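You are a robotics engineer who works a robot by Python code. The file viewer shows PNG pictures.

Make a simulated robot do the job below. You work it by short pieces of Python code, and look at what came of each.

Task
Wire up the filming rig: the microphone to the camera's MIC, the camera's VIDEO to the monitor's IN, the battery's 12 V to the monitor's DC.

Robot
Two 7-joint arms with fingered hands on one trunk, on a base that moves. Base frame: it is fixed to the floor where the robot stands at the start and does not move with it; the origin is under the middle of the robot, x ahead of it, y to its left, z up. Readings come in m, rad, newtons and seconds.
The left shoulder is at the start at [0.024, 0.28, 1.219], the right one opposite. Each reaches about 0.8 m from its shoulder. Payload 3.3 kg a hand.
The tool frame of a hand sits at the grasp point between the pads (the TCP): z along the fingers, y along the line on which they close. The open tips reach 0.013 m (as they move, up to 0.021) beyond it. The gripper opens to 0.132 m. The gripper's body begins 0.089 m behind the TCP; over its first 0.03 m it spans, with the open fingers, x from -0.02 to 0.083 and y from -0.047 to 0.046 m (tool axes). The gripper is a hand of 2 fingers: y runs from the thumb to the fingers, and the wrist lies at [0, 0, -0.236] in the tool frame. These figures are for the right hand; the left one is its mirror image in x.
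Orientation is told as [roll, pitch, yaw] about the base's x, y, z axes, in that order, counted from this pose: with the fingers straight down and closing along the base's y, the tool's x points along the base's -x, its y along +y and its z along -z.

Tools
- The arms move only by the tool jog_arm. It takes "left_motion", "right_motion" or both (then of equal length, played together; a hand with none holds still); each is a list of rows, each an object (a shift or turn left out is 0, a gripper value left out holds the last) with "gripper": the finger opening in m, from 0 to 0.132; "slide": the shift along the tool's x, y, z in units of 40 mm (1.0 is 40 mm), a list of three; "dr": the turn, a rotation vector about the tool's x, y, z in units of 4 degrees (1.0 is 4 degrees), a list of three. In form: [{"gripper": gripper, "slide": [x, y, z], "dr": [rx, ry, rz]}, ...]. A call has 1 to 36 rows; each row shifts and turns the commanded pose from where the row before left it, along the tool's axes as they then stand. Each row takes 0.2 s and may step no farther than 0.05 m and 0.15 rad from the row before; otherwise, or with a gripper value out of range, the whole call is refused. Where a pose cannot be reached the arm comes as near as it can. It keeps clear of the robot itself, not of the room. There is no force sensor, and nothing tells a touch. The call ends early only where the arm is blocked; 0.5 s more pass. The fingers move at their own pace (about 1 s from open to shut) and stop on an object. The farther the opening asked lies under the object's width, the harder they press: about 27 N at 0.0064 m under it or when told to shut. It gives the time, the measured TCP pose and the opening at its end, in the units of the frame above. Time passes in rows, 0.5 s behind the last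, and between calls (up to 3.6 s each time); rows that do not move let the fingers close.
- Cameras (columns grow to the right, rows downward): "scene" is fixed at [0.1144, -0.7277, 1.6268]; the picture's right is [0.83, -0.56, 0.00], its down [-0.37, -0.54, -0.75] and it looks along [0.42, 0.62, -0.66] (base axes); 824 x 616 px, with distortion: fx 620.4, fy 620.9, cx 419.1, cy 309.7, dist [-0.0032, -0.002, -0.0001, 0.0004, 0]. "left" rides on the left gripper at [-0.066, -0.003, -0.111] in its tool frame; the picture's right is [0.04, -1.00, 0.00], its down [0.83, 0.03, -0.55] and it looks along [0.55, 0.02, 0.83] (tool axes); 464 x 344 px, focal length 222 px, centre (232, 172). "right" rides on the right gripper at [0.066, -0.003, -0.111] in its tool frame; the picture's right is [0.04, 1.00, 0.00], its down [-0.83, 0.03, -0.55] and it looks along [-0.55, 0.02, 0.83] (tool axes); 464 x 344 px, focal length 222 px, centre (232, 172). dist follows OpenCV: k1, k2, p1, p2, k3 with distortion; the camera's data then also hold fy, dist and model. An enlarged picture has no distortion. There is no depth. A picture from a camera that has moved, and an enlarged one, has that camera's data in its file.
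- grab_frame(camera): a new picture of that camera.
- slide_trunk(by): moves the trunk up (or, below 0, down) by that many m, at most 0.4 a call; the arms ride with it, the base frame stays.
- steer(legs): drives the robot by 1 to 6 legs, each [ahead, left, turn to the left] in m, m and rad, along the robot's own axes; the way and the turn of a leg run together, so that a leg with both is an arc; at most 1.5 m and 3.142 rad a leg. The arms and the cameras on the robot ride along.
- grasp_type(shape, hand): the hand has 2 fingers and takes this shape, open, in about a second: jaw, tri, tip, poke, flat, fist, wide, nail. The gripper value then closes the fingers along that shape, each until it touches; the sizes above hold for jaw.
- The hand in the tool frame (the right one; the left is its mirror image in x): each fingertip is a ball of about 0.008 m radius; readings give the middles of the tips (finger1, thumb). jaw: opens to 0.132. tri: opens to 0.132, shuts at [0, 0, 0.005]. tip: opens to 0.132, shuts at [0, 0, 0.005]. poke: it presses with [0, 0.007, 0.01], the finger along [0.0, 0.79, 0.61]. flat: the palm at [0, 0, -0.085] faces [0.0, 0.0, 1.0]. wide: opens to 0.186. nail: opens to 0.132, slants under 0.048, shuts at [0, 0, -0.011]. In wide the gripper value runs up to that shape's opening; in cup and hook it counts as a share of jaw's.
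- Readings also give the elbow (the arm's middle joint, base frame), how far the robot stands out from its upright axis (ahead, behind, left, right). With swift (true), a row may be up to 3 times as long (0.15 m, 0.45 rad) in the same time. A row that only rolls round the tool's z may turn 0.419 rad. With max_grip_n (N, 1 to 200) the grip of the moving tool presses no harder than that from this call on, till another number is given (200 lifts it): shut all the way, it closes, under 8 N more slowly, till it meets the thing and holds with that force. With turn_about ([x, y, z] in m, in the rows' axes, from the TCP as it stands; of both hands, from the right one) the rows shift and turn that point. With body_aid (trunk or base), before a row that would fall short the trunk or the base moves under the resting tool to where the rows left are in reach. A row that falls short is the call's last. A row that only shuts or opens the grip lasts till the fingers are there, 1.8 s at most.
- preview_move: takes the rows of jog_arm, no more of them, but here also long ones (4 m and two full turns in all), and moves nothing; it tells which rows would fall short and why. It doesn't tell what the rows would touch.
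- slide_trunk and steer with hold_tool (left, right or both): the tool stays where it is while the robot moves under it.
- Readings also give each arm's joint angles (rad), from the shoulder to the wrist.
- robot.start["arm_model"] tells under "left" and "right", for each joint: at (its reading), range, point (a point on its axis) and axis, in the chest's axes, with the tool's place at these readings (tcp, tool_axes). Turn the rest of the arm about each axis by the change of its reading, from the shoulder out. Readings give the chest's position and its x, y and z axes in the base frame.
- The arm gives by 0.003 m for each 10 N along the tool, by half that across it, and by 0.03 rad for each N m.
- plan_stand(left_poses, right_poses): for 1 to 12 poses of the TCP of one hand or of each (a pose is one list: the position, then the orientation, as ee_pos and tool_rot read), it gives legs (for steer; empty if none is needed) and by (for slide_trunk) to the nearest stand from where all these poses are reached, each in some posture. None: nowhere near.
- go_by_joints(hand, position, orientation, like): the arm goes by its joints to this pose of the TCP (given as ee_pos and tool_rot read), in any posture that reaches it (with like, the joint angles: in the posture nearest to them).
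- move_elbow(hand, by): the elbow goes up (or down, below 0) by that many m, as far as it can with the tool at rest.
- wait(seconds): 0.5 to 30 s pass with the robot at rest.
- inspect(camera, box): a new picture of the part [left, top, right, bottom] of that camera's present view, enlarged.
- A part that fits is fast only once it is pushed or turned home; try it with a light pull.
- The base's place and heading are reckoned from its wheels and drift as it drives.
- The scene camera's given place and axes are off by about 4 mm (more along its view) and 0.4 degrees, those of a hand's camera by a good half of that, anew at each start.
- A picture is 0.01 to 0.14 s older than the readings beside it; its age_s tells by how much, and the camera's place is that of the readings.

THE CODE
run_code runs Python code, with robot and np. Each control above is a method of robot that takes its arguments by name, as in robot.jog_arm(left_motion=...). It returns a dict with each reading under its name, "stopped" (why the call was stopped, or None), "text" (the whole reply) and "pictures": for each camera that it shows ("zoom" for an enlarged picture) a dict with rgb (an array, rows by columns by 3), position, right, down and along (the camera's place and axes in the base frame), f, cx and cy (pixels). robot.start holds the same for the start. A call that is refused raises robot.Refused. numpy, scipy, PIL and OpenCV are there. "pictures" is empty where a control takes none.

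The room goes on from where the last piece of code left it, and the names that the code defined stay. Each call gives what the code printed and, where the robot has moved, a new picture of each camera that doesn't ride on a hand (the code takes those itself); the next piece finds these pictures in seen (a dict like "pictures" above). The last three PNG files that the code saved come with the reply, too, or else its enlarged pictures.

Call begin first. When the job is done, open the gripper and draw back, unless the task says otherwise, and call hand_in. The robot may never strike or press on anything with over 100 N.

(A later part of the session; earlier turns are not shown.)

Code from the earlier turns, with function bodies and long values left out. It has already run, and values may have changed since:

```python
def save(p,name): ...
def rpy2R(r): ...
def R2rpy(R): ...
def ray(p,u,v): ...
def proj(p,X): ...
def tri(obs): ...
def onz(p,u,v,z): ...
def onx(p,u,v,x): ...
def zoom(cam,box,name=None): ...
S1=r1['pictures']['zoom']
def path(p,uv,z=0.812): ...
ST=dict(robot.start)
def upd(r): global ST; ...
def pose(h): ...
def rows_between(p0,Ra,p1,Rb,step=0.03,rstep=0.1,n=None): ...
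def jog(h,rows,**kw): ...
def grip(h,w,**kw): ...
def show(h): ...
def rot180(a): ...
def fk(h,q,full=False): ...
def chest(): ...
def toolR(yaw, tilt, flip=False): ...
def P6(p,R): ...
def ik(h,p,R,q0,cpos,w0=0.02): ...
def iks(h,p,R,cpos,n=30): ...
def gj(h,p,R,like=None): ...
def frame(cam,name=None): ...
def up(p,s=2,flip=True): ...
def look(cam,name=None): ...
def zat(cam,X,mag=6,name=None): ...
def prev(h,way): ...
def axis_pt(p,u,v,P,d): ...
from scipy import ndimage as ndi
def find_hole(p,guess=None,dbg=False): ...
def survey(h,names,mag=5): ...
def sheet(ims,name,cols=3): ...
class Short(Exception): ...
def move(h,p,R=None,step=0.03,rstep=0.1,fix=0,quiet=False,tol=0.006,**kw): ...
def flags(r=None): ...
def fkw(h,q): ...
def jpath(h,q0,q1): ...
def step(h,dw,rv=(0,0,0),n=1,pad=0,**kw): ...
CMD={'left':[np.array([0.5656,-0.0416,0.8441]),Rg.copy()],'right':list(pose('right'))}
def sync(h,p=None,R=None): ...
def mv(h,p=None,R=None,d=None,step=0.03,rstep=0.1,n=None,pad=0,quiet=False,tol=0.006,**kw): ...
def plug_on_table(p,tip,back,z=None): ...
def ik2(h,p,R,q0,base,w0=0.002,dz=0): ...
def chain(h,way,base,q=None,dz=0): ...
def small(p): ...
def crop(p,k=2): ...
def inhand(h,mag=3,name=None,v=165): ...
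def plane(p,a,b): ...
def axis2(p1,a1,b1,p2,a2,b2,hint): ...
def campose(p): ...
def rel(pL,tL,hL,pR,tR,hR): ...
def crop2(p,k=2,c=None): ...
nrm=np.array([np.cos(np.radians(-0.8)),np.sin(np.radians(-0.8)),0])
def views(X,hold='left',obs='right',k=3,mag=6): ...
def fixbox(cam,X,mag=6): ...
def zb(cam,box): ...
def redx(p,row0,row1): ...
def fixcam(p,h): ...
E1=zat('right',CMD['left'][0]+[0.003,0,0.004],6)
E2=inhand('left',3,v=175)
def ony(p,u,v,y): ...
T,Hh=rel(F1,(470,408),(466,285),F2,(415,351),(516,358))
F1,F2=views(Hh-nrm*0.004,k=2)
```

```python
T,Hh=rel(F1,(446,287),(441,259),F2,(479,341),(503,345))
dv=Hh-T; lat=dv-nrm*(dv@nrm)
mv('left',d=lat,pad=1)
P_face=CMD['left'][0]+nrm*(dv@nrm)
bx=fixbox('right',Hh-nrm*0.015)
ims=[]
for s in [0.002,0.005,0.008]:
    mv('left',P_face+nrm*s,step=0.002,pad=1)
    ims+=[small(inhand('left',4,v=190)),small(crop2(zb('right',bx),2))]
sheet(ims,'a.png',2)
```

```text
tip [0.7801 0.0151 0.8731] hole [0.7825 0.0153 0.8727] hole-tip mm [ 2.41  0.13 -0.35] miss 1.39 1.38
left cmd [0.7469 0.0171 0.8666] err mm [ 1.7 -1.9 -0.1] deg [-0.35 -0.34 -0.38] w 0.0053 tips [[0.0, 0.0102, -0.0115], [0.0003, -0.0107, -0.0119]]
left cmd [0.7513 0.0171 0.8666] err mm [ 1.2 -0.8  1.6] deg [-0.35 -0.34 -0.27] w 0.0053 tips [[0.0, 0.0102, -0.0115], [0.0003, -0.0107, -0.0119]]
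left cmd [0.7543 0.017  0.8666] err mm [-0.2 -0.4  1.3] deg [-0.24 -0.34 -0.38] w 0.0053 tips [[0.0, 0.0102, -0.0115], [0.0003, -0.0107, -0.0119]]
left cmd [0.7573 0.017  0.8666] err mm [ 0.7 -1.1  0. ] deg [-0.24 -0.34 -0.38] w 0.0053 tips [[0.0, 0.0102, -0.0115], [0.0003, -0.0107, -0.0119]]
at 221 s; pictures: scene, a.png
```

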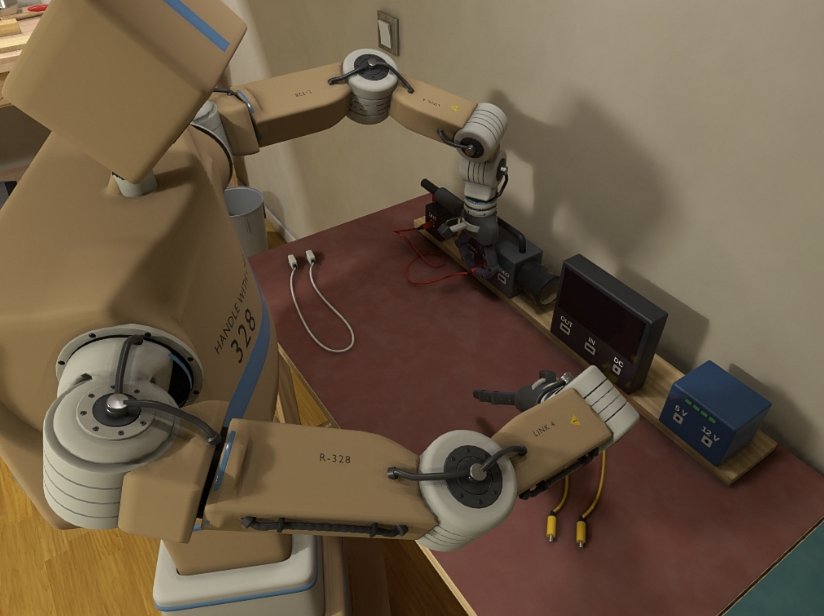

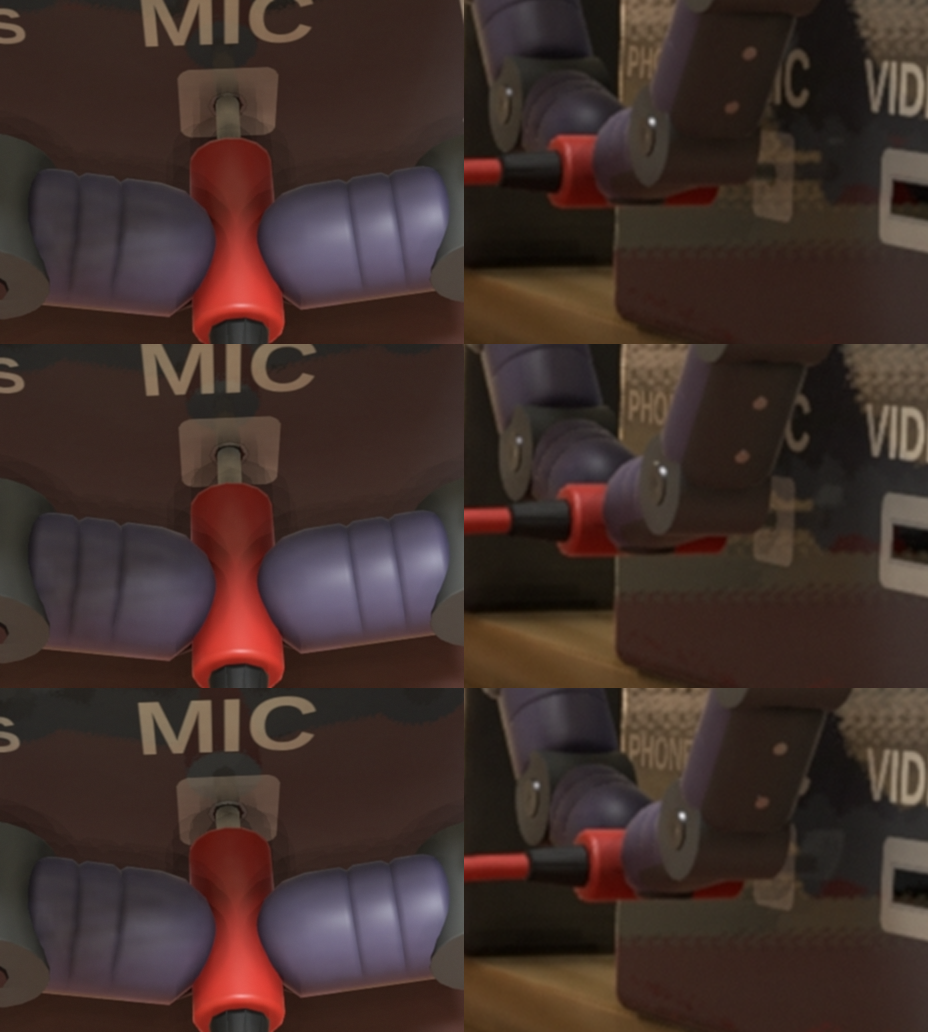

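```python
jog('left',[{'gripper':0.0},{}],max_grip_n=22)
ims=[]
for s in [0.013,0.016,0.018,0.0195]:
    mv('left',P_face+nrm*s,step=0.0012,pad=1,tol=0.008)
    ims+=[small(inhand('left',4,v=190)),small(crop2(zb('right',bx),2))]
sheet(ims,'a.png',2)
```

```text
left cmd [0.7623 0.0169 0.8666] err mm [-1.9 -1.   1.9] deg [-0.23  0.   -0.09] w 0.0049 tips [[0.0, 0.0102, -0.0115], [0.0003, -0.0107, -0.0119]]
left cmd [0.7653 0.0169 0.8666] err mm [-1.9 -1.7  0.6] deg [-0.11  0.   -0.09] w 0.0049 tips [[0.0, 0.0102, -0.0115], [0.0003, -0.0107, -0.0119]]
left cmd [0.7673 0.0169 0.8666] err mm [-1.  -1.1  0.6] deg [-0.23 -0.05  0.14] w 0.0049 tips [[0.0, 0.0102, -0.0115], [0.0003, -0.0107, -0.0119]]
left cmd [0.7688 0.0168 0.8666] err mm [-1.8 -1.3  1.2] deg [-0.23 -0.05  0.14] w 0.0049 tips [[0.0, 0.0102, -0.0115], [0.0003, -0.0107, -0.0119]]
at 226 s; pictures: scene, a.png
```

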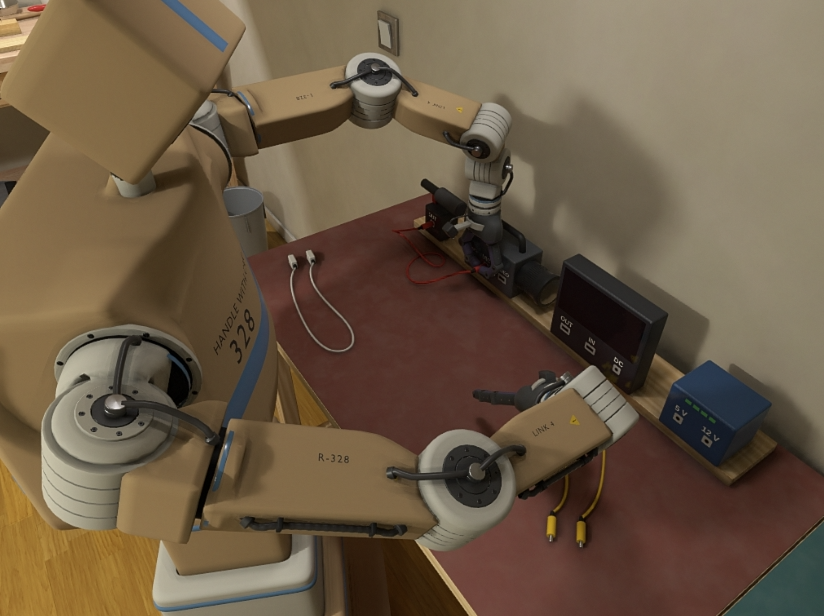

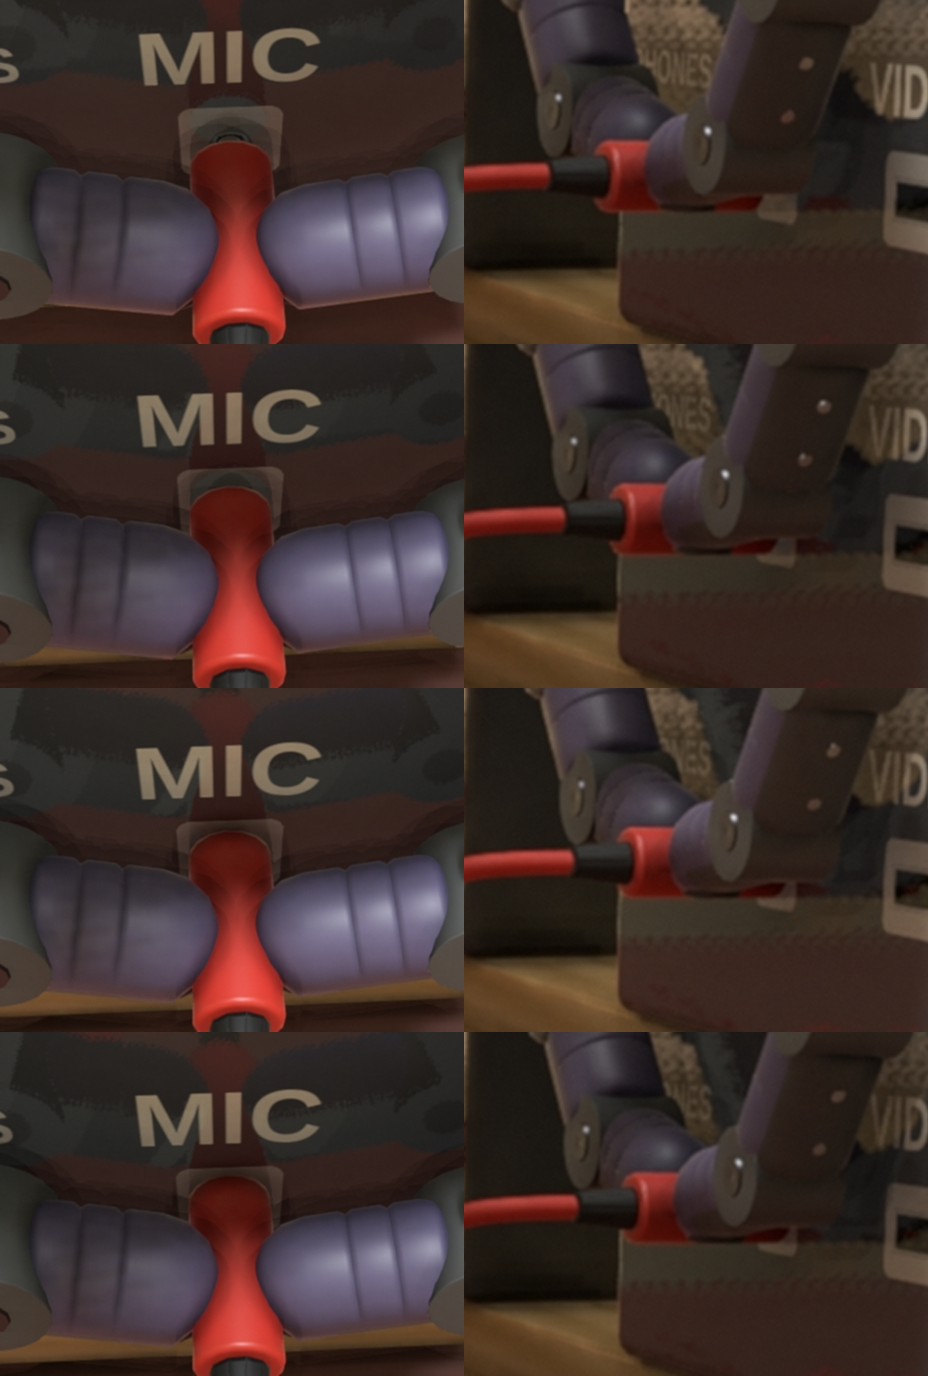

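```python
ims=[]
for s in [0.0205,0.0135]:
    mv('left',P_face+nrm*s,step=0.0015,pad=1,tol=0.008)
    ims+=[small(inhand('left',4,v=190)),small(crop2(zb('right',bx),2))]
mv('left',P_face+nrm*0.0175,step=0.0015,pad=1)
mv('left',P_face+nrm*0.016,step=0.0015)
jog('left',[{'gripper':0.024}]); jog('left',[{}]*2)
mv('left',d=[-0.012,0,0.025],step=0.008,quiet=True)
mv('left',d=[-0.04,0,0.03],step=0.02)
ims+=[small(look('left')),small(crop2(zb('right',bx),2))]
sheet(ims,'a.png',2)
```

```text
left cmd [0.7698 0.0168 0.8666] err mm [-2.6 -1.3  1.1] deg [-0.11  0.12  0.08] w 0.0049 tips [[0.0, 0.0102, -0.0115], [0.0003, -0.0107, -0.0119]]
left cmd [0.7628 0.0169 0.8666] err mm [ 3.5 -1.5  1. ] deg [-0.17 -0.23  0.08] w 0.0048 tips [[0.0, 0.0102, -0.0115], [0.0003, -0.0107, -0.0119]]
left cmd [0.7668 0.0169 0.8666] err mm [-0.3 -1.5  1.2] deg [-0.06  0.    0.14] w 0.0047 tips [[0.0, 0.0102, -0.0115], [0.0003, -0.0107, -0.0119]]
left cmd [0.7653 0.0169 0.8666] err mm [ 1.2 -1.5  1.1] deg [-0.06  0.    0.14] w 0.0047 tips [[0.0, 0.0102, -0.0115], [0.0003, -0.0107, -0.0119]]
left cmd [0.7133 0.0169 0.9216] err mm [ 1.5 -0.3  1.7] deg [-0.18 -0.28  0.08] w 0.024 tips [[-0.0003, 0.0197, -0.0109], [0.0008, -0.021, -0.012]]
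at 233 s; pictures: scene, a.png
```

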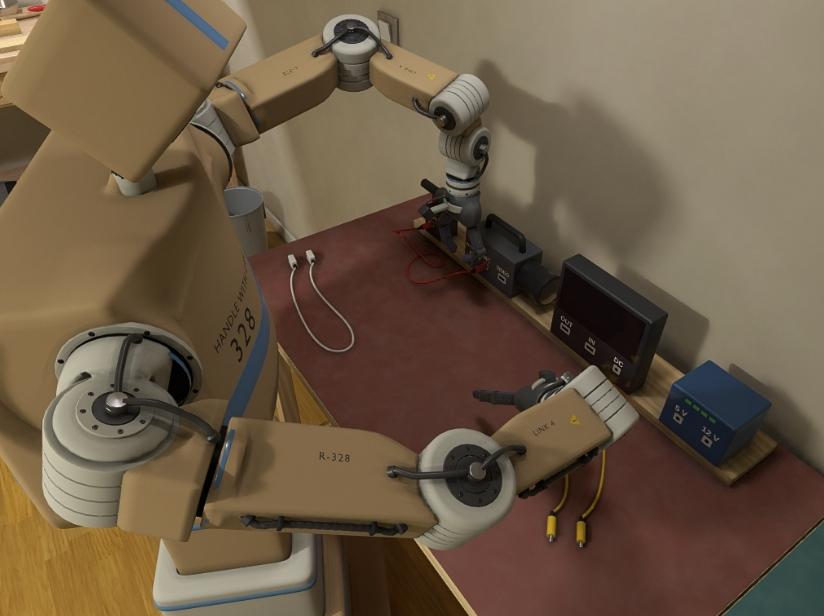

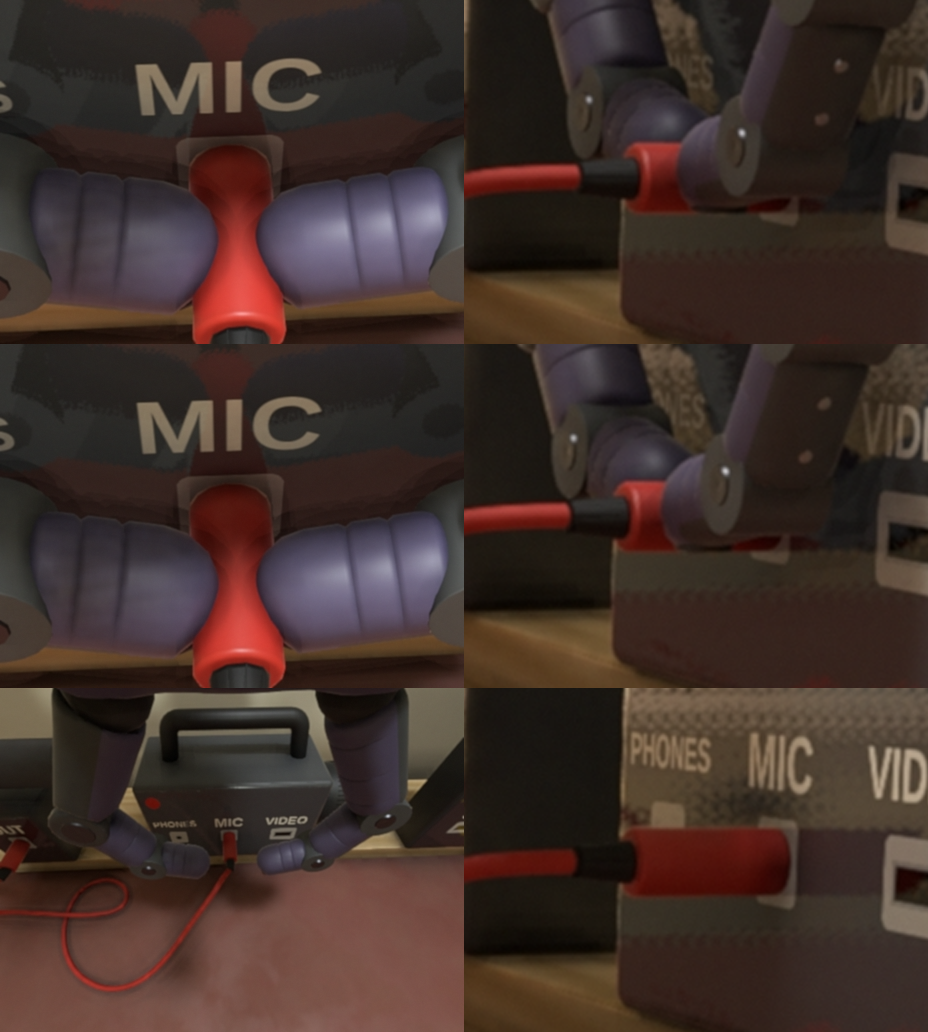

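```python
for base in [(0.17,-0.08,-25),(0.17,-0.08,-10),(0.17,-0.08,0)]:
    print(base)
    chain('left',[([0.6,0.2,0.92],toolR(20,10,True)),([0.525,0.31,0.90],toolR(77,25,True)),([0.525,0.31,0.835],toolR(77,25,True)),([0.485,0.31,0.835],toolR(77,25,True)),([0.6,0.12,0.88],toolR(30,25,True)),([0.762,-0.035,0.878],toolR(0,25,True))],base)
for base in [(0.17,-0.08,-40),(0.17,-0.2,-25),(0.17,-0.25,-25)]:
    print(base)
    chain('left',[([0.62,-0.1,0.9],toolR(0,25,True)),([0.762,-0.27,0.878],toolR(0,25,True))],base)
```

```text
(0.17, -0.08, -25)
   [0.6  0.2  0.92] e 0.0 margin 0.06 [ 2.21  1.28 -2.3   2.38 -1.41 -0.14  1.82] elbow [0.51 0.37 1.26]
   [0.525 0.31  0.9  ] e 47.8 margin 0.05 [ 1.99  1.11 -2.52  2.33 -1.42 -0.26  2.95] elbow [0.55 0.33 1.25]
   [0.525 0.31  0.835] e 2.8 margin 0.05 [ 1.82  1.22 -2.51  2.36 -1.42 -0.54  2.95] elbow [0.53 0.36 1.22]
   [0.485 0.31  0.835] e 9.5 margin 0.05 [ 1.78  1.32 -2.52  2.46 -1.42 -0.62  2.95] elbow [0.51 0.38 1.21]
   [0.6  0.12 0.88] e 0.0 margin 0.12 [ 1.94  0.48 -2.43  2.4  -1.28 -0.43  2.79] elbow [0.59 0.16 1.29]
   [ 0.762 -0.035  0.878] e 0.0 margin 0.34 [ 1.7   0.46 -2.03  1.51 -1.13 -0.31  1.49] elbow [0.6  0.15 1.24]
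(0.17, -0.08, -10)
   [0.6  0.2  0.92] e 0.0 margin 0.25 [ 2.01  0.83 -2.17  2.06 -1.22 -0.05  1.69] elbow [0.48 0.35 1.29]
   [0.525 0.31  0.9  ] e 0.0 margin 0.09 [ 2.06  0.76 -2.48  2.27 -1.35 -0.19  2.91] elbow [0.48 0.34 1.3 ]
   [0.525 0.31  0.835] e 0.0 margin 0.13 [ 1.77  0.76 -2.39  2.12 -1.33 -0.37  2.87] elbow [0.49 0.34 1.24]
   [0.485 0.31  0.835] e 3.6 margin 0.05 [ 1.71  0.85 -2.32  2.26 -1.42 -0.44  2.95] elbow [0.48 0.36 1.22]
   [0.6  0.12 0.88] e 0.0 margin 0.24 [ 1.89  0.28 -2.28  2.07 -1.22 -0.32  2.43] elbow [0.53 0.2  1.29]
   [ 0.762 -0.035  0.878] e 0.0 margin 0.36 [ 1.58  0.04 -1.9   0.95 -1.11 -0.21  1.11] elbow [0.53 0.13 1.21]
(0.17, -0.08, 0)
   [0.6  0.2  0.92] e 0.0 margin 0.31 [ 1.94  0.56 -2.11  1.81 -1.16  0.03  1.56] elbow [0.44 0.34 1.29]
   [0.525 0.31  0.9  ] e 0.0 margin 0.17 [ 1.99  0.53 -2.38  2.05 -1.3  -0.12  2.75] elbow [0.44 0.33 1.3 ]
   [0.525 0.31  0.835] e 0.0 margin 0.18 [ 1.75  0.53 -2.32  1.91 -1.29 -0.28  2.71] elbow [0.45 0.33 1.24]
   [0.485 0.31  0.835] e 0.0 margin 0.13 [ 1.76  0.54 -2.37  2.09 -1.3  -0.34  2.87] elbow [0.45 0.33 1.24]
   [0.6  0.12 0.88] e 0.0 margin 0.27 [ 1.84  0.13 -2.2   1.84 -1.19 -0.26  2.2 ] elbow [0.48 0.22 1.28]
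   [ 0.762 -0.035  0.878] e 3.0 margin 0.05 [ 1.59 -0.35 -2.33  0.54 -0.87  0.24  1.15] elbow [0.46 0.08 1.2 ]
(0.17, -0.08, -40)
   [ 0.62 -0.1   0.9 ] e 0.0 margin 0.25 [ 1.99  0.25 -2.3   2.25 -1.22 -0.29  2.6 ] elbow [ 0.61 -0.01  1.31]
   [ 0.762 -0.27   0.878] e 0.0 margin 0.25 [ 1.6   0.   -2.03  0.74 -1.22 -0.1   1.49] elbow [ 0.58 -0.09  1.21]
(0.17, -0.2, -25)
   [ 0.62 -0.1   0.9 ] e 0.0 margin 0.21 [ 1.96  0.42 -2.27  2.31 -1.21 -0.44  2.24] elbow [0.59 0.02 1.3 ]
   [ 0.762 -0.27   0.878] e 0.0 margin 0.3 [ 1.62  0.04 -1.99  0.97 -1.17 -0.18  1.4 ] elbow [ 0.57 -0.09  1.22]
(0.17, -0.25, -25)
   [ 0.62 -0.1   0.9 ] e 0.0 margin 0.1 [ 1.97  0.62 -2.31  2.41 -1.24 -0.53  2.15] elbow [0.59 0.03 1.29]
   [ 0.762 -0.27   0.878] e 0.0 margin 0.32 [ 1.67  0.23 -2.02  1.26 -1.15 -0.23  1.49] elbow [ 0.59 -0.09  1.23]
at 233 s; pictures: none, as the robot has not moved
```

```python
mv('left',[0.68,0.03,0.96],quiet=True)
mv('right',[0.55,-0.33,0.96],quiet=True)
r=upd(robot.steer(legs=[[0,0,float(np.radians(27))]])); print(ST['robot x, y, heading'],flags()); sync('left'); sync('right'); show('left'); show('right')
upd(robot.grasp_type(shape='jaw',hand='left')); jog('left',[{'gripper':0.05}],max_grip_n=15)
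prev('left',[([0.53,0.29,0.90],toolR(77,20,True))])
mv('left',[0.52,0.29,0.90],toolR(77,20,True),pad=1); show('left')
A1=fixcam(look('left','a.png'),'left')
A1z=fixcam(zat('left',[0.51,0.315,0.827],3.5,'b.png'),'left')
```

```text
[0.173, -0.0798, 0.034] []
left [0.5723 0.2515 0.9619] [   0.2    0.1 -153.3] w 0.024 q [2.04, 0.679, -2.094, 1.728, -1.285, 0.3, 1.435]
right [ 0.6231 -0.1254  0.9605] [ -0.1 -49.8  92.7] w 0.1314 q [1.201, 0.517, -1.054, 1.412, -1.196, 0.229, -0.777]
4 every row is in reach
left fingertips at the last pose, as now bent (base frame): [[0.56, 0.285, 0.895], [0.496, 0.299, 0.896]]
left cmd [0.52 0.29 0.9 ] err mm [ 0.2  1.7 -1.9] deg [0.06 0.04 0.23] w 0.0505 tips [[0.0, 0.0324, 0.0053], [0.0001, -0.0338, 0.0038]]
left [0.5202 0.2917 0.8981] [  -0.1   20.1 -102.8] w 0.0505 q [1.943, 0.562, -2.258, 2.044, -1.321, -0.098, 2.712]
at 244 s; pictures: scene, a.png, b.png
```

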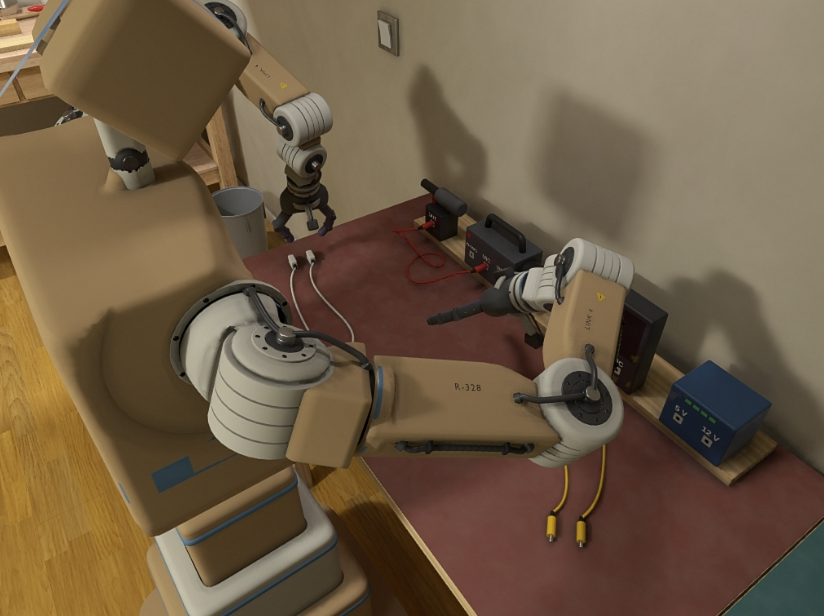

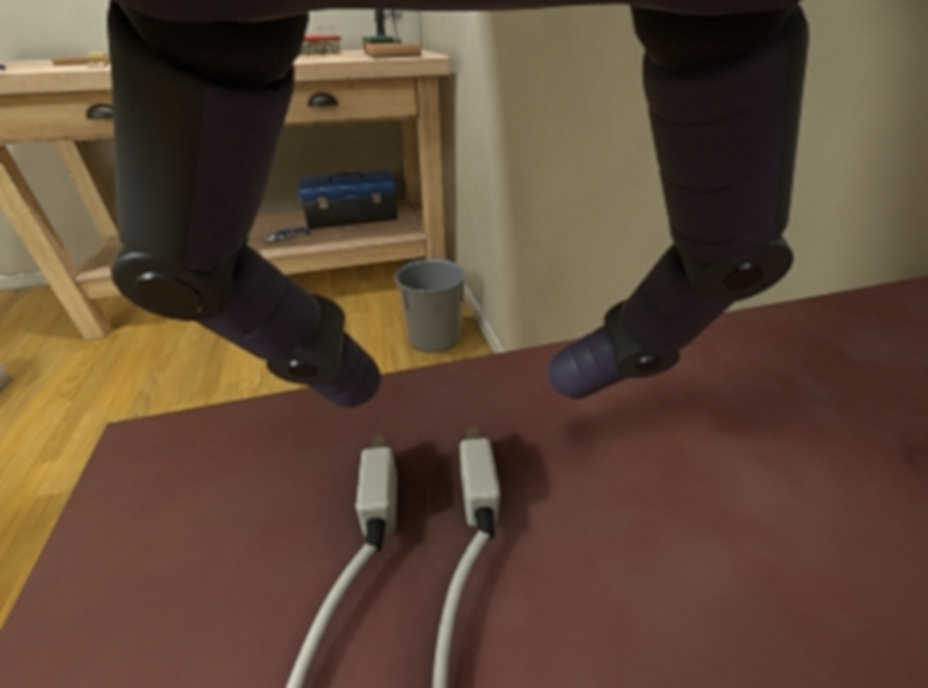

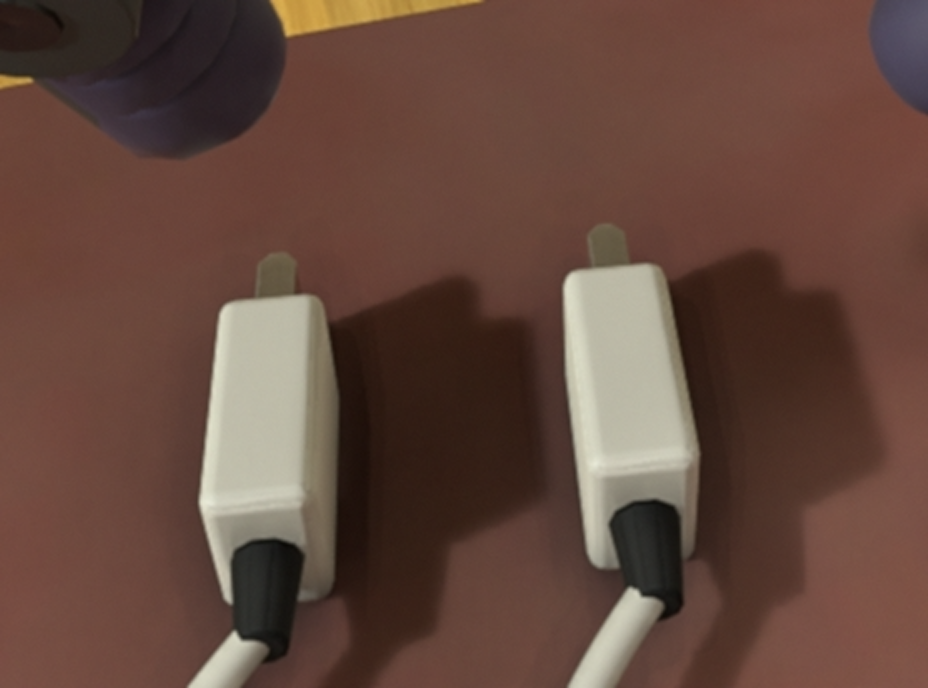

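```python
mv('left',[0.535,0.33,0.885],toolR(10,5,True),pad=1); show('left')
A2z=fixcam(zat('left',[0.51,0.31,0.83],2.5,'a.png'),'left')
zoom('scene',[265,235,335,287],'b.png');
```

```text
left cmd [0.535 0.33  0.885] err mm [-0.4  1.7  0.2] deg [ 0.23 -0.   -0.15] w 0.0505 tips [[0.0, 0.0324, 0.0053], [0.0001, -0.0338, 0.0038]]
left [0.5346 0.3317 0.8852] [  -0.2    5.  -170.2] w 0.0505 q [1.918, 0.986, -2.183, 1.878, -1.152, -0.007, 0.99]
at 247 s; pictures: scene, a.png, b.png
```

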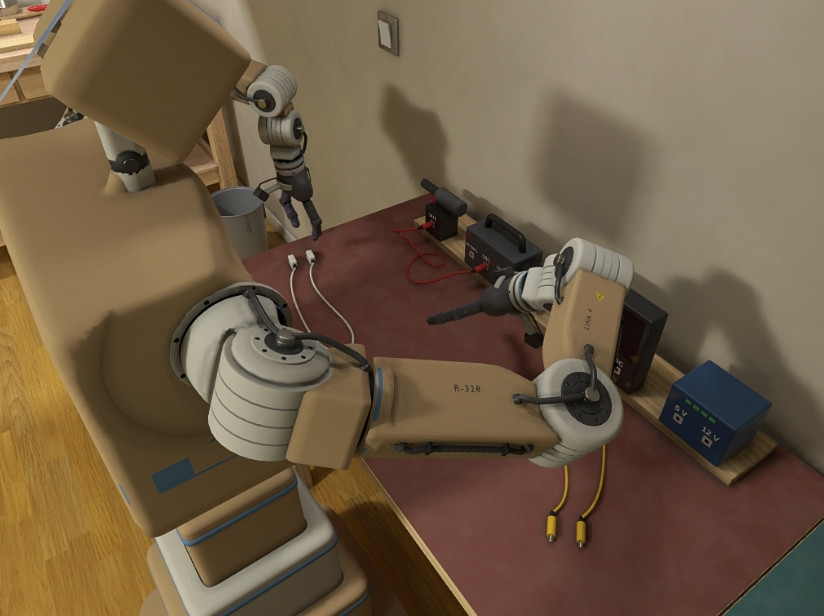

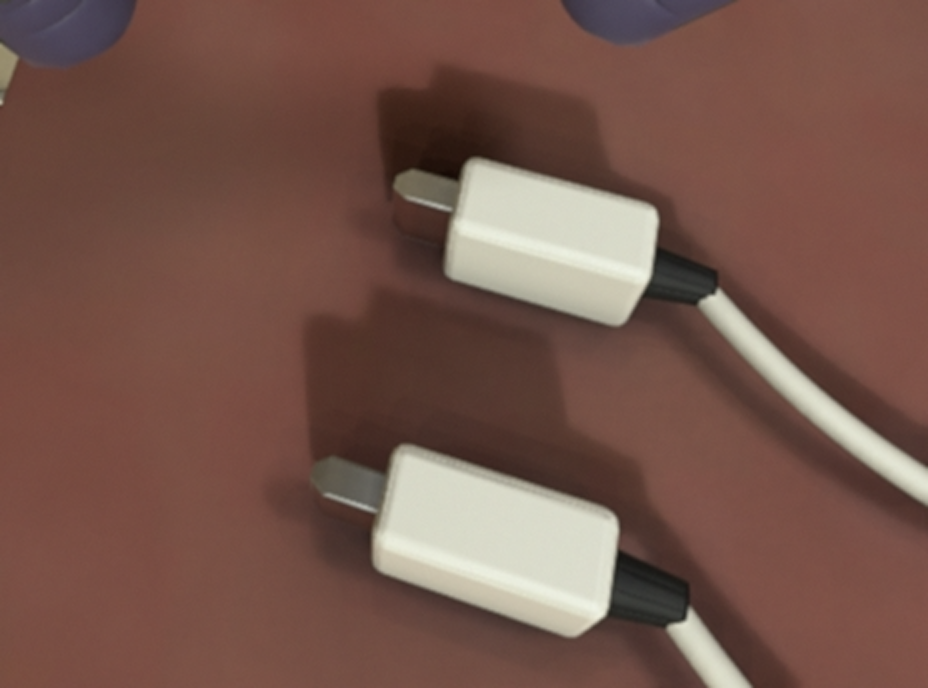

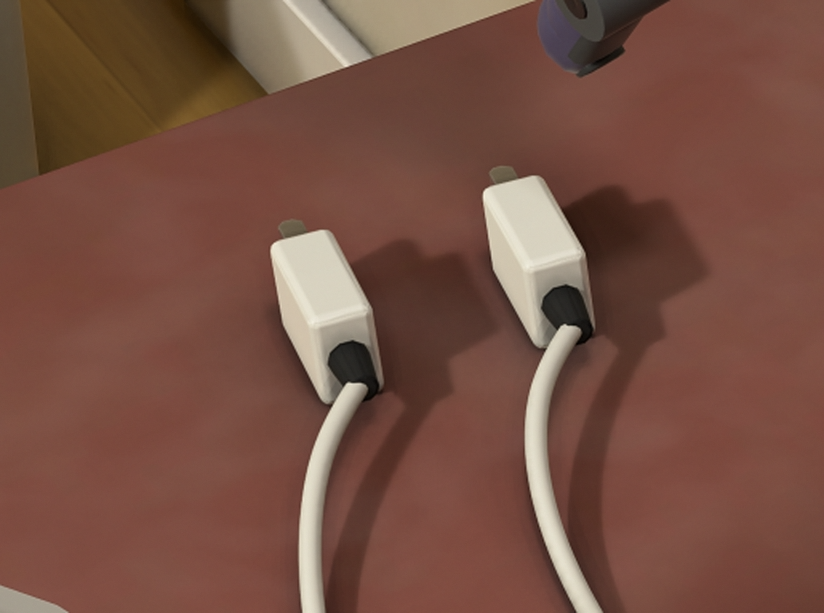

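```python
P={'A FR':[(A1z,321,296),(A2z,398,446)],'A FL':[(A1z,221,303),(A2z,376,535)],'A RR':[(A1z,305,494),(A2z,619,511)],'A RL':[(A1z,200,501),(A2z,600,610)],'A tip':[(A1z,279,253),(A2z,312,474)],'A boot':[(A1z,262,646),(A2z,688,605)],
'B FR':[(A1z,661,264),(A2z,468,157)],'B FL':[(A1z,564,271),(A2z,449,222)],'B RR':[(A1z,698,458),(A2z,659,207)],'B RL':[(A1z,593,467),(A2z,645,274)],'B tip':[(A1z,606,224),(A2z,394,183)],'B RLbot':[(A1z,592,568),(A2z,623,327)],'B boot':[(A1z,657,603),(A2z,714,288)]}
X={k:tri(v)[0] for k,v in P.items()}
for k,v in P.items(): print(k,X[k],round(tri(v)[1][0]*1000,2))
for n in 'AB':
    f=(X[n+' FR']+X[n+' FL'])/2; r=(X[n+' RR']+X[n+' RL'])/2; d=f-r
    print(n,'len',np.linalg.norm(d),'yaw',np.degrees(np.arctan2(d[1],d[0])),'width',np.linalg.norm(X[n+' RR']-X[n+' RL']),'blade',(X[n+' tip']-f)@d/np.linalg.norm(d),'centre top',(f+r)/2)
```

```text
A FR [0.4948 0.3188 0.8388] 0.4
A FL [0.4839 0.3203 0.8399] 0.17
A RR [0.4902 0.2918 0.8407] 0.11
A RL [0.4797 0.2941 0.8405] 0.16
A tip [0.4907 0.3292 0.8364] 0.4
A boot [0.4833 0.2821 0.8314] 0.23
B FR [0.5349 0.3127 0.8389] 0.18
B FL [0.5238 0.3146 0.8394] 0.31
B RR [0.5303 0.2854 0.8399] 0.21
B RL [0.5199 0.2876 0.8398] 0.25
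B tip [0.5309 0.3231 0.836 ] 0.34
B RLbot [0.5191 0.2872 0.8214] 0.15
B boot [0.5231 0.2761 0.831 ] 0.15
A len 0.026986018319244107 yaw 80.67499730714908 width 0.010715996361193048 blade 0.009831503453500574 centre top [0.4872 0.3063 0.84  ]
B len 0.02746798079001941 yaw 81.01312295605416 width 0.010672132193924348 blade 0.00968247243322756 centre top [0.5272 0.3001 0.8395]
at 247 s; pictures: none, as the robot has not moved
```

```python
yw=80.8; dd=np.array([np.cos(np.radians(yw)),np.sin(np.radians(yw)),0]); rt=np.cross(dd,[0,0,1]); Rw=toolR(yw,3,True)
cA=np.array([0.4872,0.3063,0.82]); cB=np.array([0.5272,0.3001,0.82])
jog('left',[{'gripper':0.07},{},{}]); print(ST['left_fingertips'])
hw=0.0435
tB=cB+rt*(hw-0.0175)+[0,0,0.0175+0.005]
mv('left',tB+[0,0,0.03],Rw,quiet=True)
mv('left',tB+[0,0,0.012],step=0.01,pad=1); show('left')
zat('left',(cA+cB)/2+[0,0,0.02],2.5,'a.png'); zoom('scene',[265,215,355,282],'b.png');
```

```text
[[0.0001, 0.0424, 0.0049], [0.0007, -0.0432, 0.0044]]
left cmd [0.5529 0.2959 0.8545] err mm [-0.3  0.8 -1. ] deg [ 0.29  0.13 -0.2 ] w 0.0689 tips [[0.0001, 0.0424, 0.0049], [0.0007, -0.0432, 0.0044]]
left [0.5526 0.2967 0.8535] [ -0.2   3.3 -99.4] w 0.0689 q [1.731, 0.796, -2.042, 1.705, -1.225, 0.003, 2.264]
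at 252 s; pictures: scene, a.png, b.png
```

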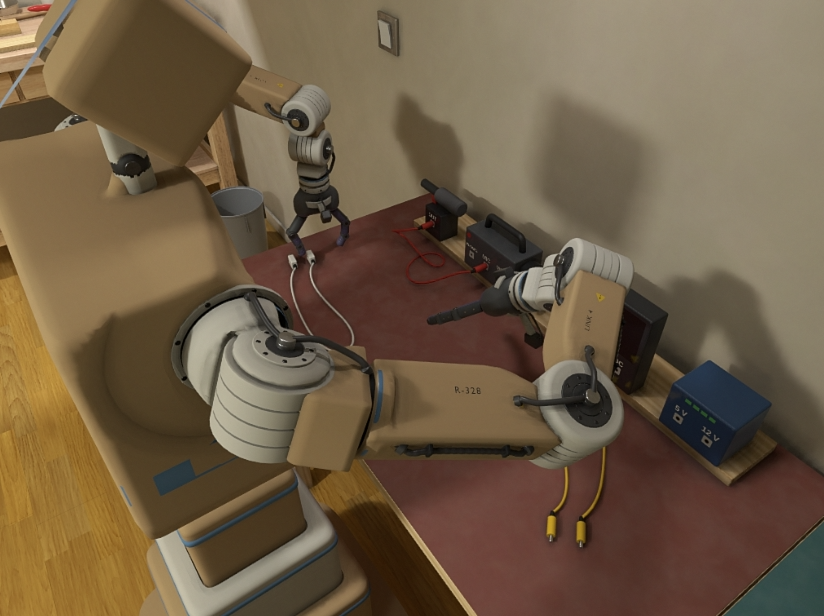

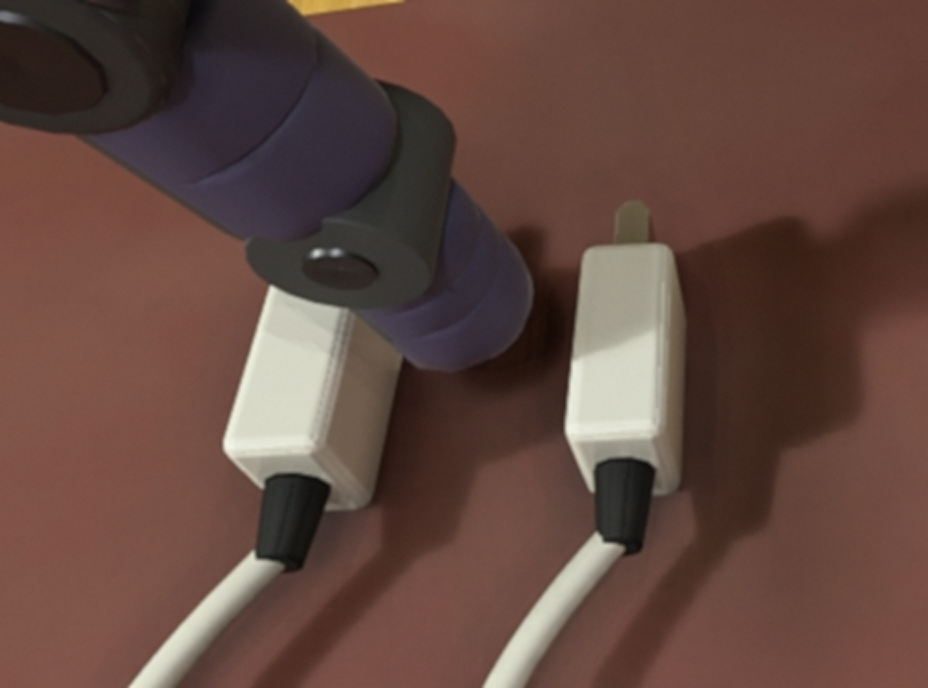

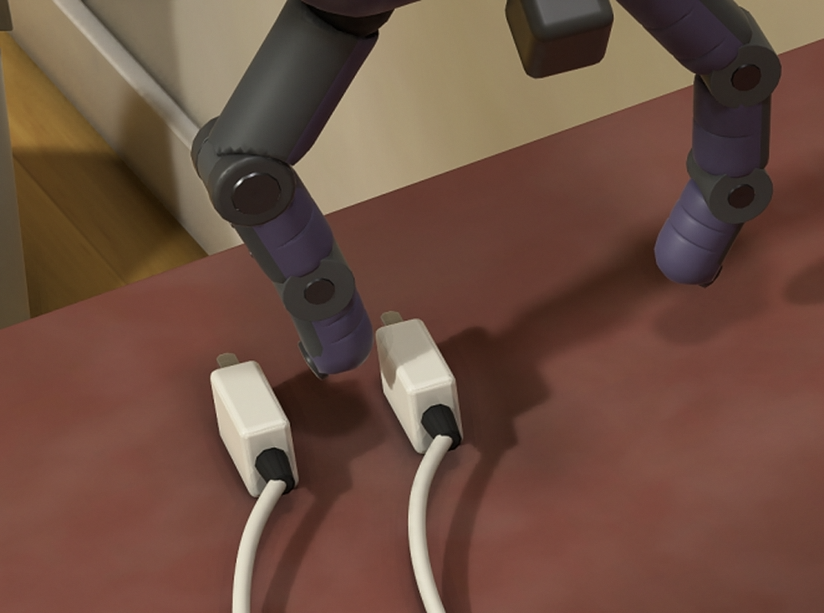

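```python
sb=[265,225,355,292]
mv('left',tB+rt*0.001,step=0.004,pad=1)
ims=[small(zoom('scene',sb))]
for dx,dz in [(0.0035,0),(0.0105,0.004),(0.018,0.007),(0.025,0.008)]:
    mv('left',tB+rt*dx+[0,0,dz],step=0.003,pad=1,quiet=True); ims.append(small(zoom('scene',sb)))
mv('left',d=[0,0,0.025],step=0.01,quiet=True); ims.append(small(zoom('scene',sb)))
sheet(ims,'a.png',2)
```

```text
left cmd [0.5539 0.2958 0.8425] err mm [-0.5 -0.2 -0.3] deg [ 0.29  0.13 -0.2 ] w 0.0689 tips [[0.0001, 0.0424, 0.0049], [0.0007, -0.0432, 0.0044]]
at 258 s; pictures: scene, a.png
```

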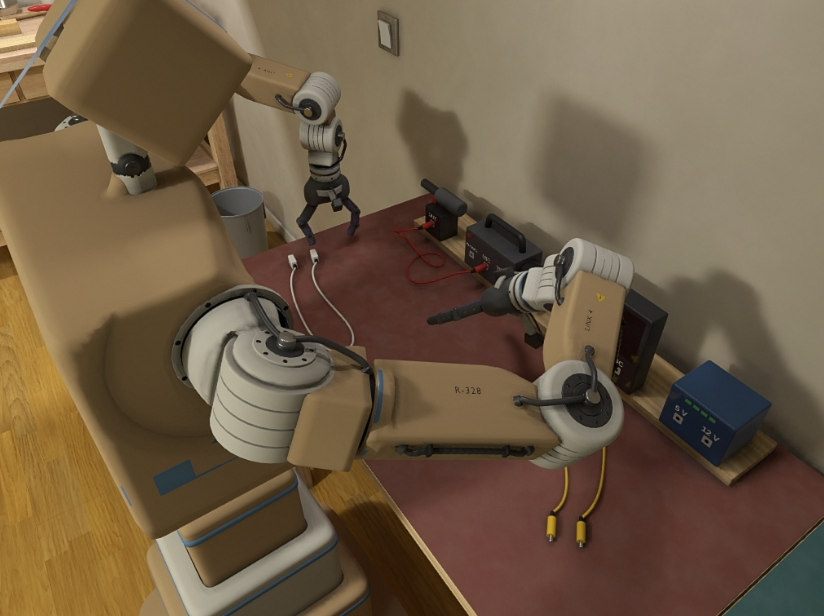

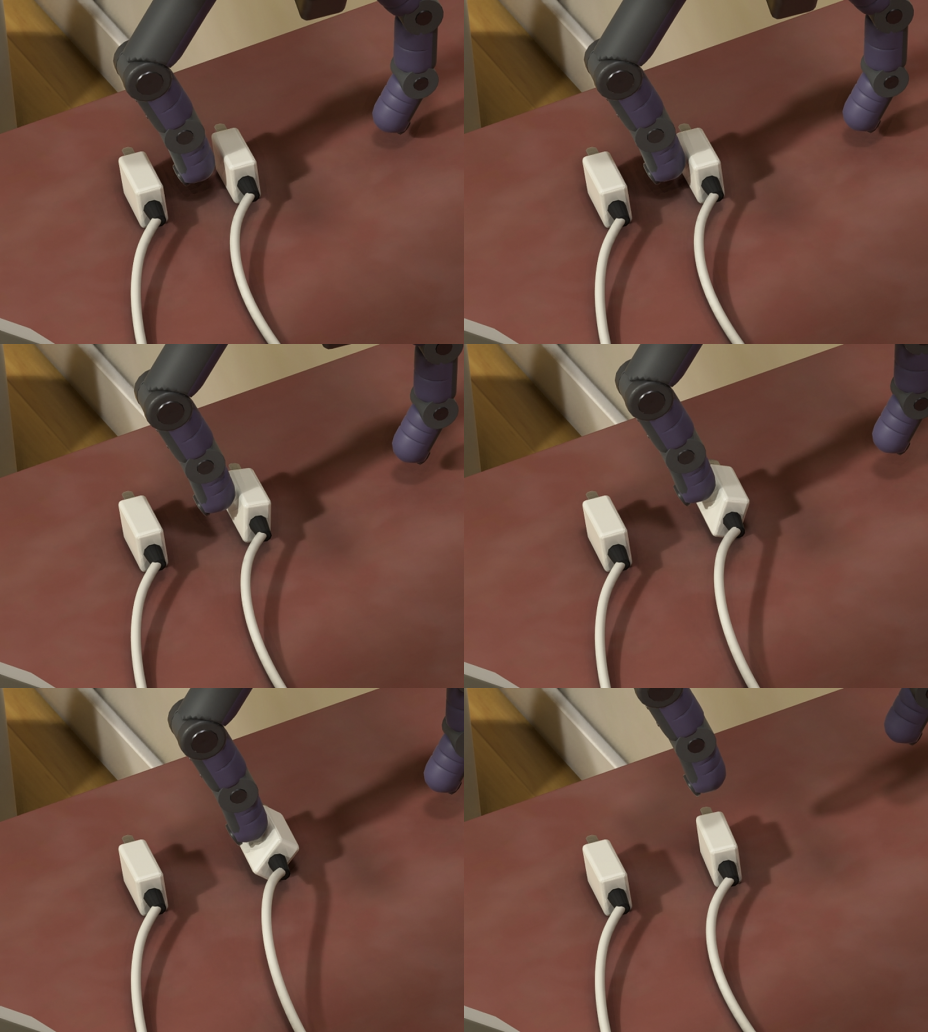

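```python
z=fixcam(zat('left',cB+[0.004,0,0.02],3,'b.png'),'left')
def white_blob(p,X0,zpl):
    a=p['rgb'].astype(int); m=(a.min(axis=2)>150); m=ndi.binary_opening(m,iterations=int(p['f']/1333*20))
    lab,n=ndi.label(m); u0=proj(p,X0); best=min(range(1,n+1),key=lambda i:np.linalg.norm(np.array(ndi.center_of_mass(lab==i))[::-1]-u0))
    c=np.array(ndi.center_of_mass(lab==best))[::-1]; return onz(p,*c,zpl)
print(white_blob(z,cB+[0.004,0,0.01],0.831),white_blob(A1z,cB+[0,0,0.01],0.831))
```

```text
[0.5329 0.2987 0.831 ] [0.5275 0.3043 0.831 ]
at 258 s; pictures: b.png
```

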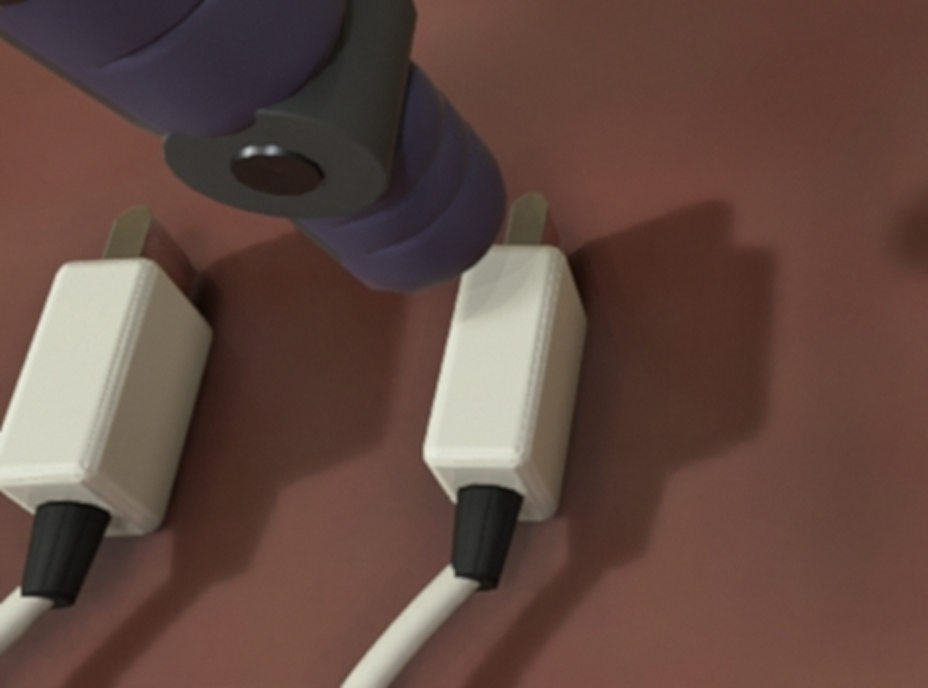

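```python
cs=[onz(z,u,v,0.8395) for u,v in [(478,246),(561,247),(522,452),(425,452)]]; cB=np.mean(cs,axis=0); cB[2]=0.82; print(cB, np.degrees(np.arctan2(*((cs[1]-cs[2])[1::-1]))))
def ballL(x,zz): return cB+rt*(0.006+x+hw)+[0,0,zz+0.005]
mv('left',ballL(-0.024,0.04),quiet=True); mv('left',ballL(-0.024,0.016),step=0.006,quiet=True)
ims=[]
for x,zz in [(-0.020,0.016),(-0.012,0.0205),(-0.004,0.0235),(0.004,0.0245),(0.011,0.0235),(0.016,0.022),(0.019,0.0212)]:
    mv('left',ballL(x,zz),step=0.003,quiet=x<0.015)
    if x>0: ims.append(small(zoom('scene',sb)))
mv('left',d=[0,0,0.004],step=0.001,pad=2,quiet=True); ims.append(small(zoom('scene',sb)))
mv('left',d=[0,0,0.025],step=0.005,pad=2,quiet=True); ims.append(small(zoom('scene',sb)))
sheet(ims,'a.png',2)
```

```text
[0.5361 0.2991 0.82  ] 76.29861323141375
left cmd [0.6008 0.2886 0.847 ] err mm [-0.8  0.8 -1.7] deg [ 0.27  0.01 -0.21] w 0.069 tips [[0.0001, 0.0424, 0.0049], [0.0007, -0.0432, 0.0044]]
left cmd [0.6037 0.2881 0.8462] err mm [ 0.9  0.5 -2. ] deg [ 0.27  0.01 -0.21] w 0.0692 tips [[0.0001, 0.0424, 0.0049], [-0.0003, -0.044, 0.0035]]
at 270 s; pictures: scene, a.png
```

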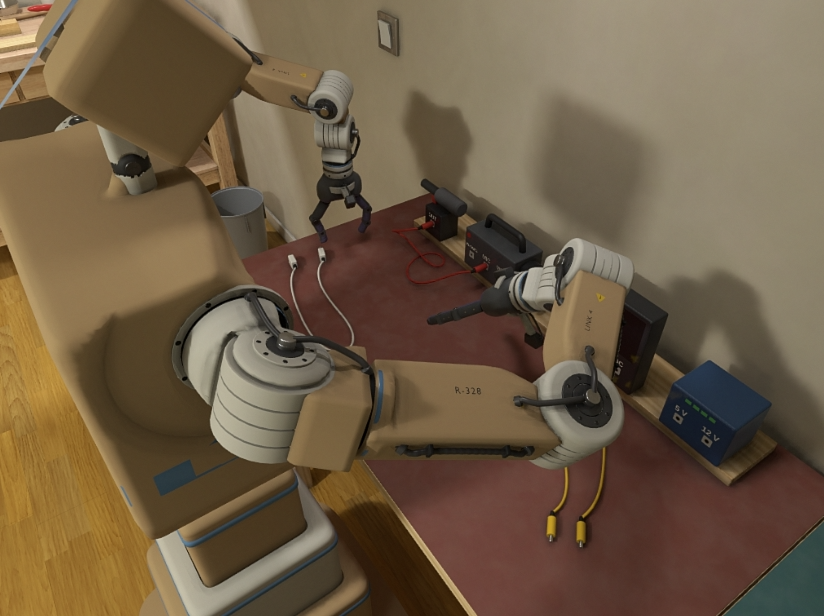

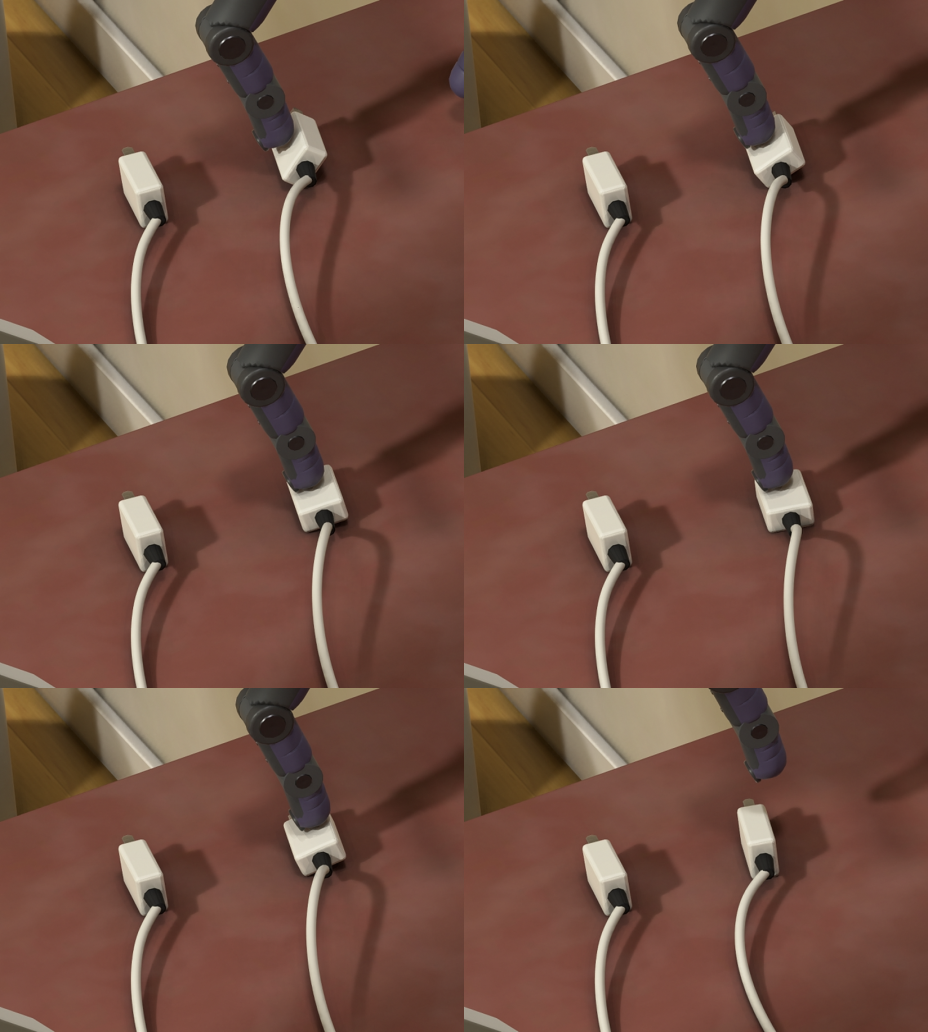

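```python
mv('left',[0.55,0.34,0.95],toolR(10,5,True),quiet=True)
jog('right',[{'gripper':0.004}],max_grip_n=15)
Rd=toolR(85,15)
prev('right',[([0.47,0.03,0.90],Rd),([0.46,0.05,0.835],Rd),([0.48,-0.22,0.835],Rd)])
mv('right',[0.47,0.03,0.90],Rd,pad=1); show('right')
A1=fixcam(look('right','a.png'),'right')
```

```text
8 right hand would fall short: row 4 (row 4: the arm would meet the robot's body; short by 0.039 m and 0.0 rad; another posture of the arm reaches the last pose; with body_aid the robot looks for a place from which the rows are in reach)
right fingertips at the last pose, as now bent (base frame): [[0.471, -0.218, 0.829], [0.522, -0.222, 0.829]]
right cmd [0.47 0.03 0.9 ] err mm [ 0.3 -0.4 -1.3] deg [ 0.18 -0.07 -0.1 ] w 0.0027 tips [[-0.0004, 0.0105, 0.0045], [0.0002, -0.0098, 0.0047]]
right [0.4703 0.0296 0.8987] [ -0.1 -15.2  84.9] w 0.0027 q [1.573, -0.251, -1.651, 1.485, -1.237, -0.089, 0.278]
at 281 s; pictures: scene, a.png
```

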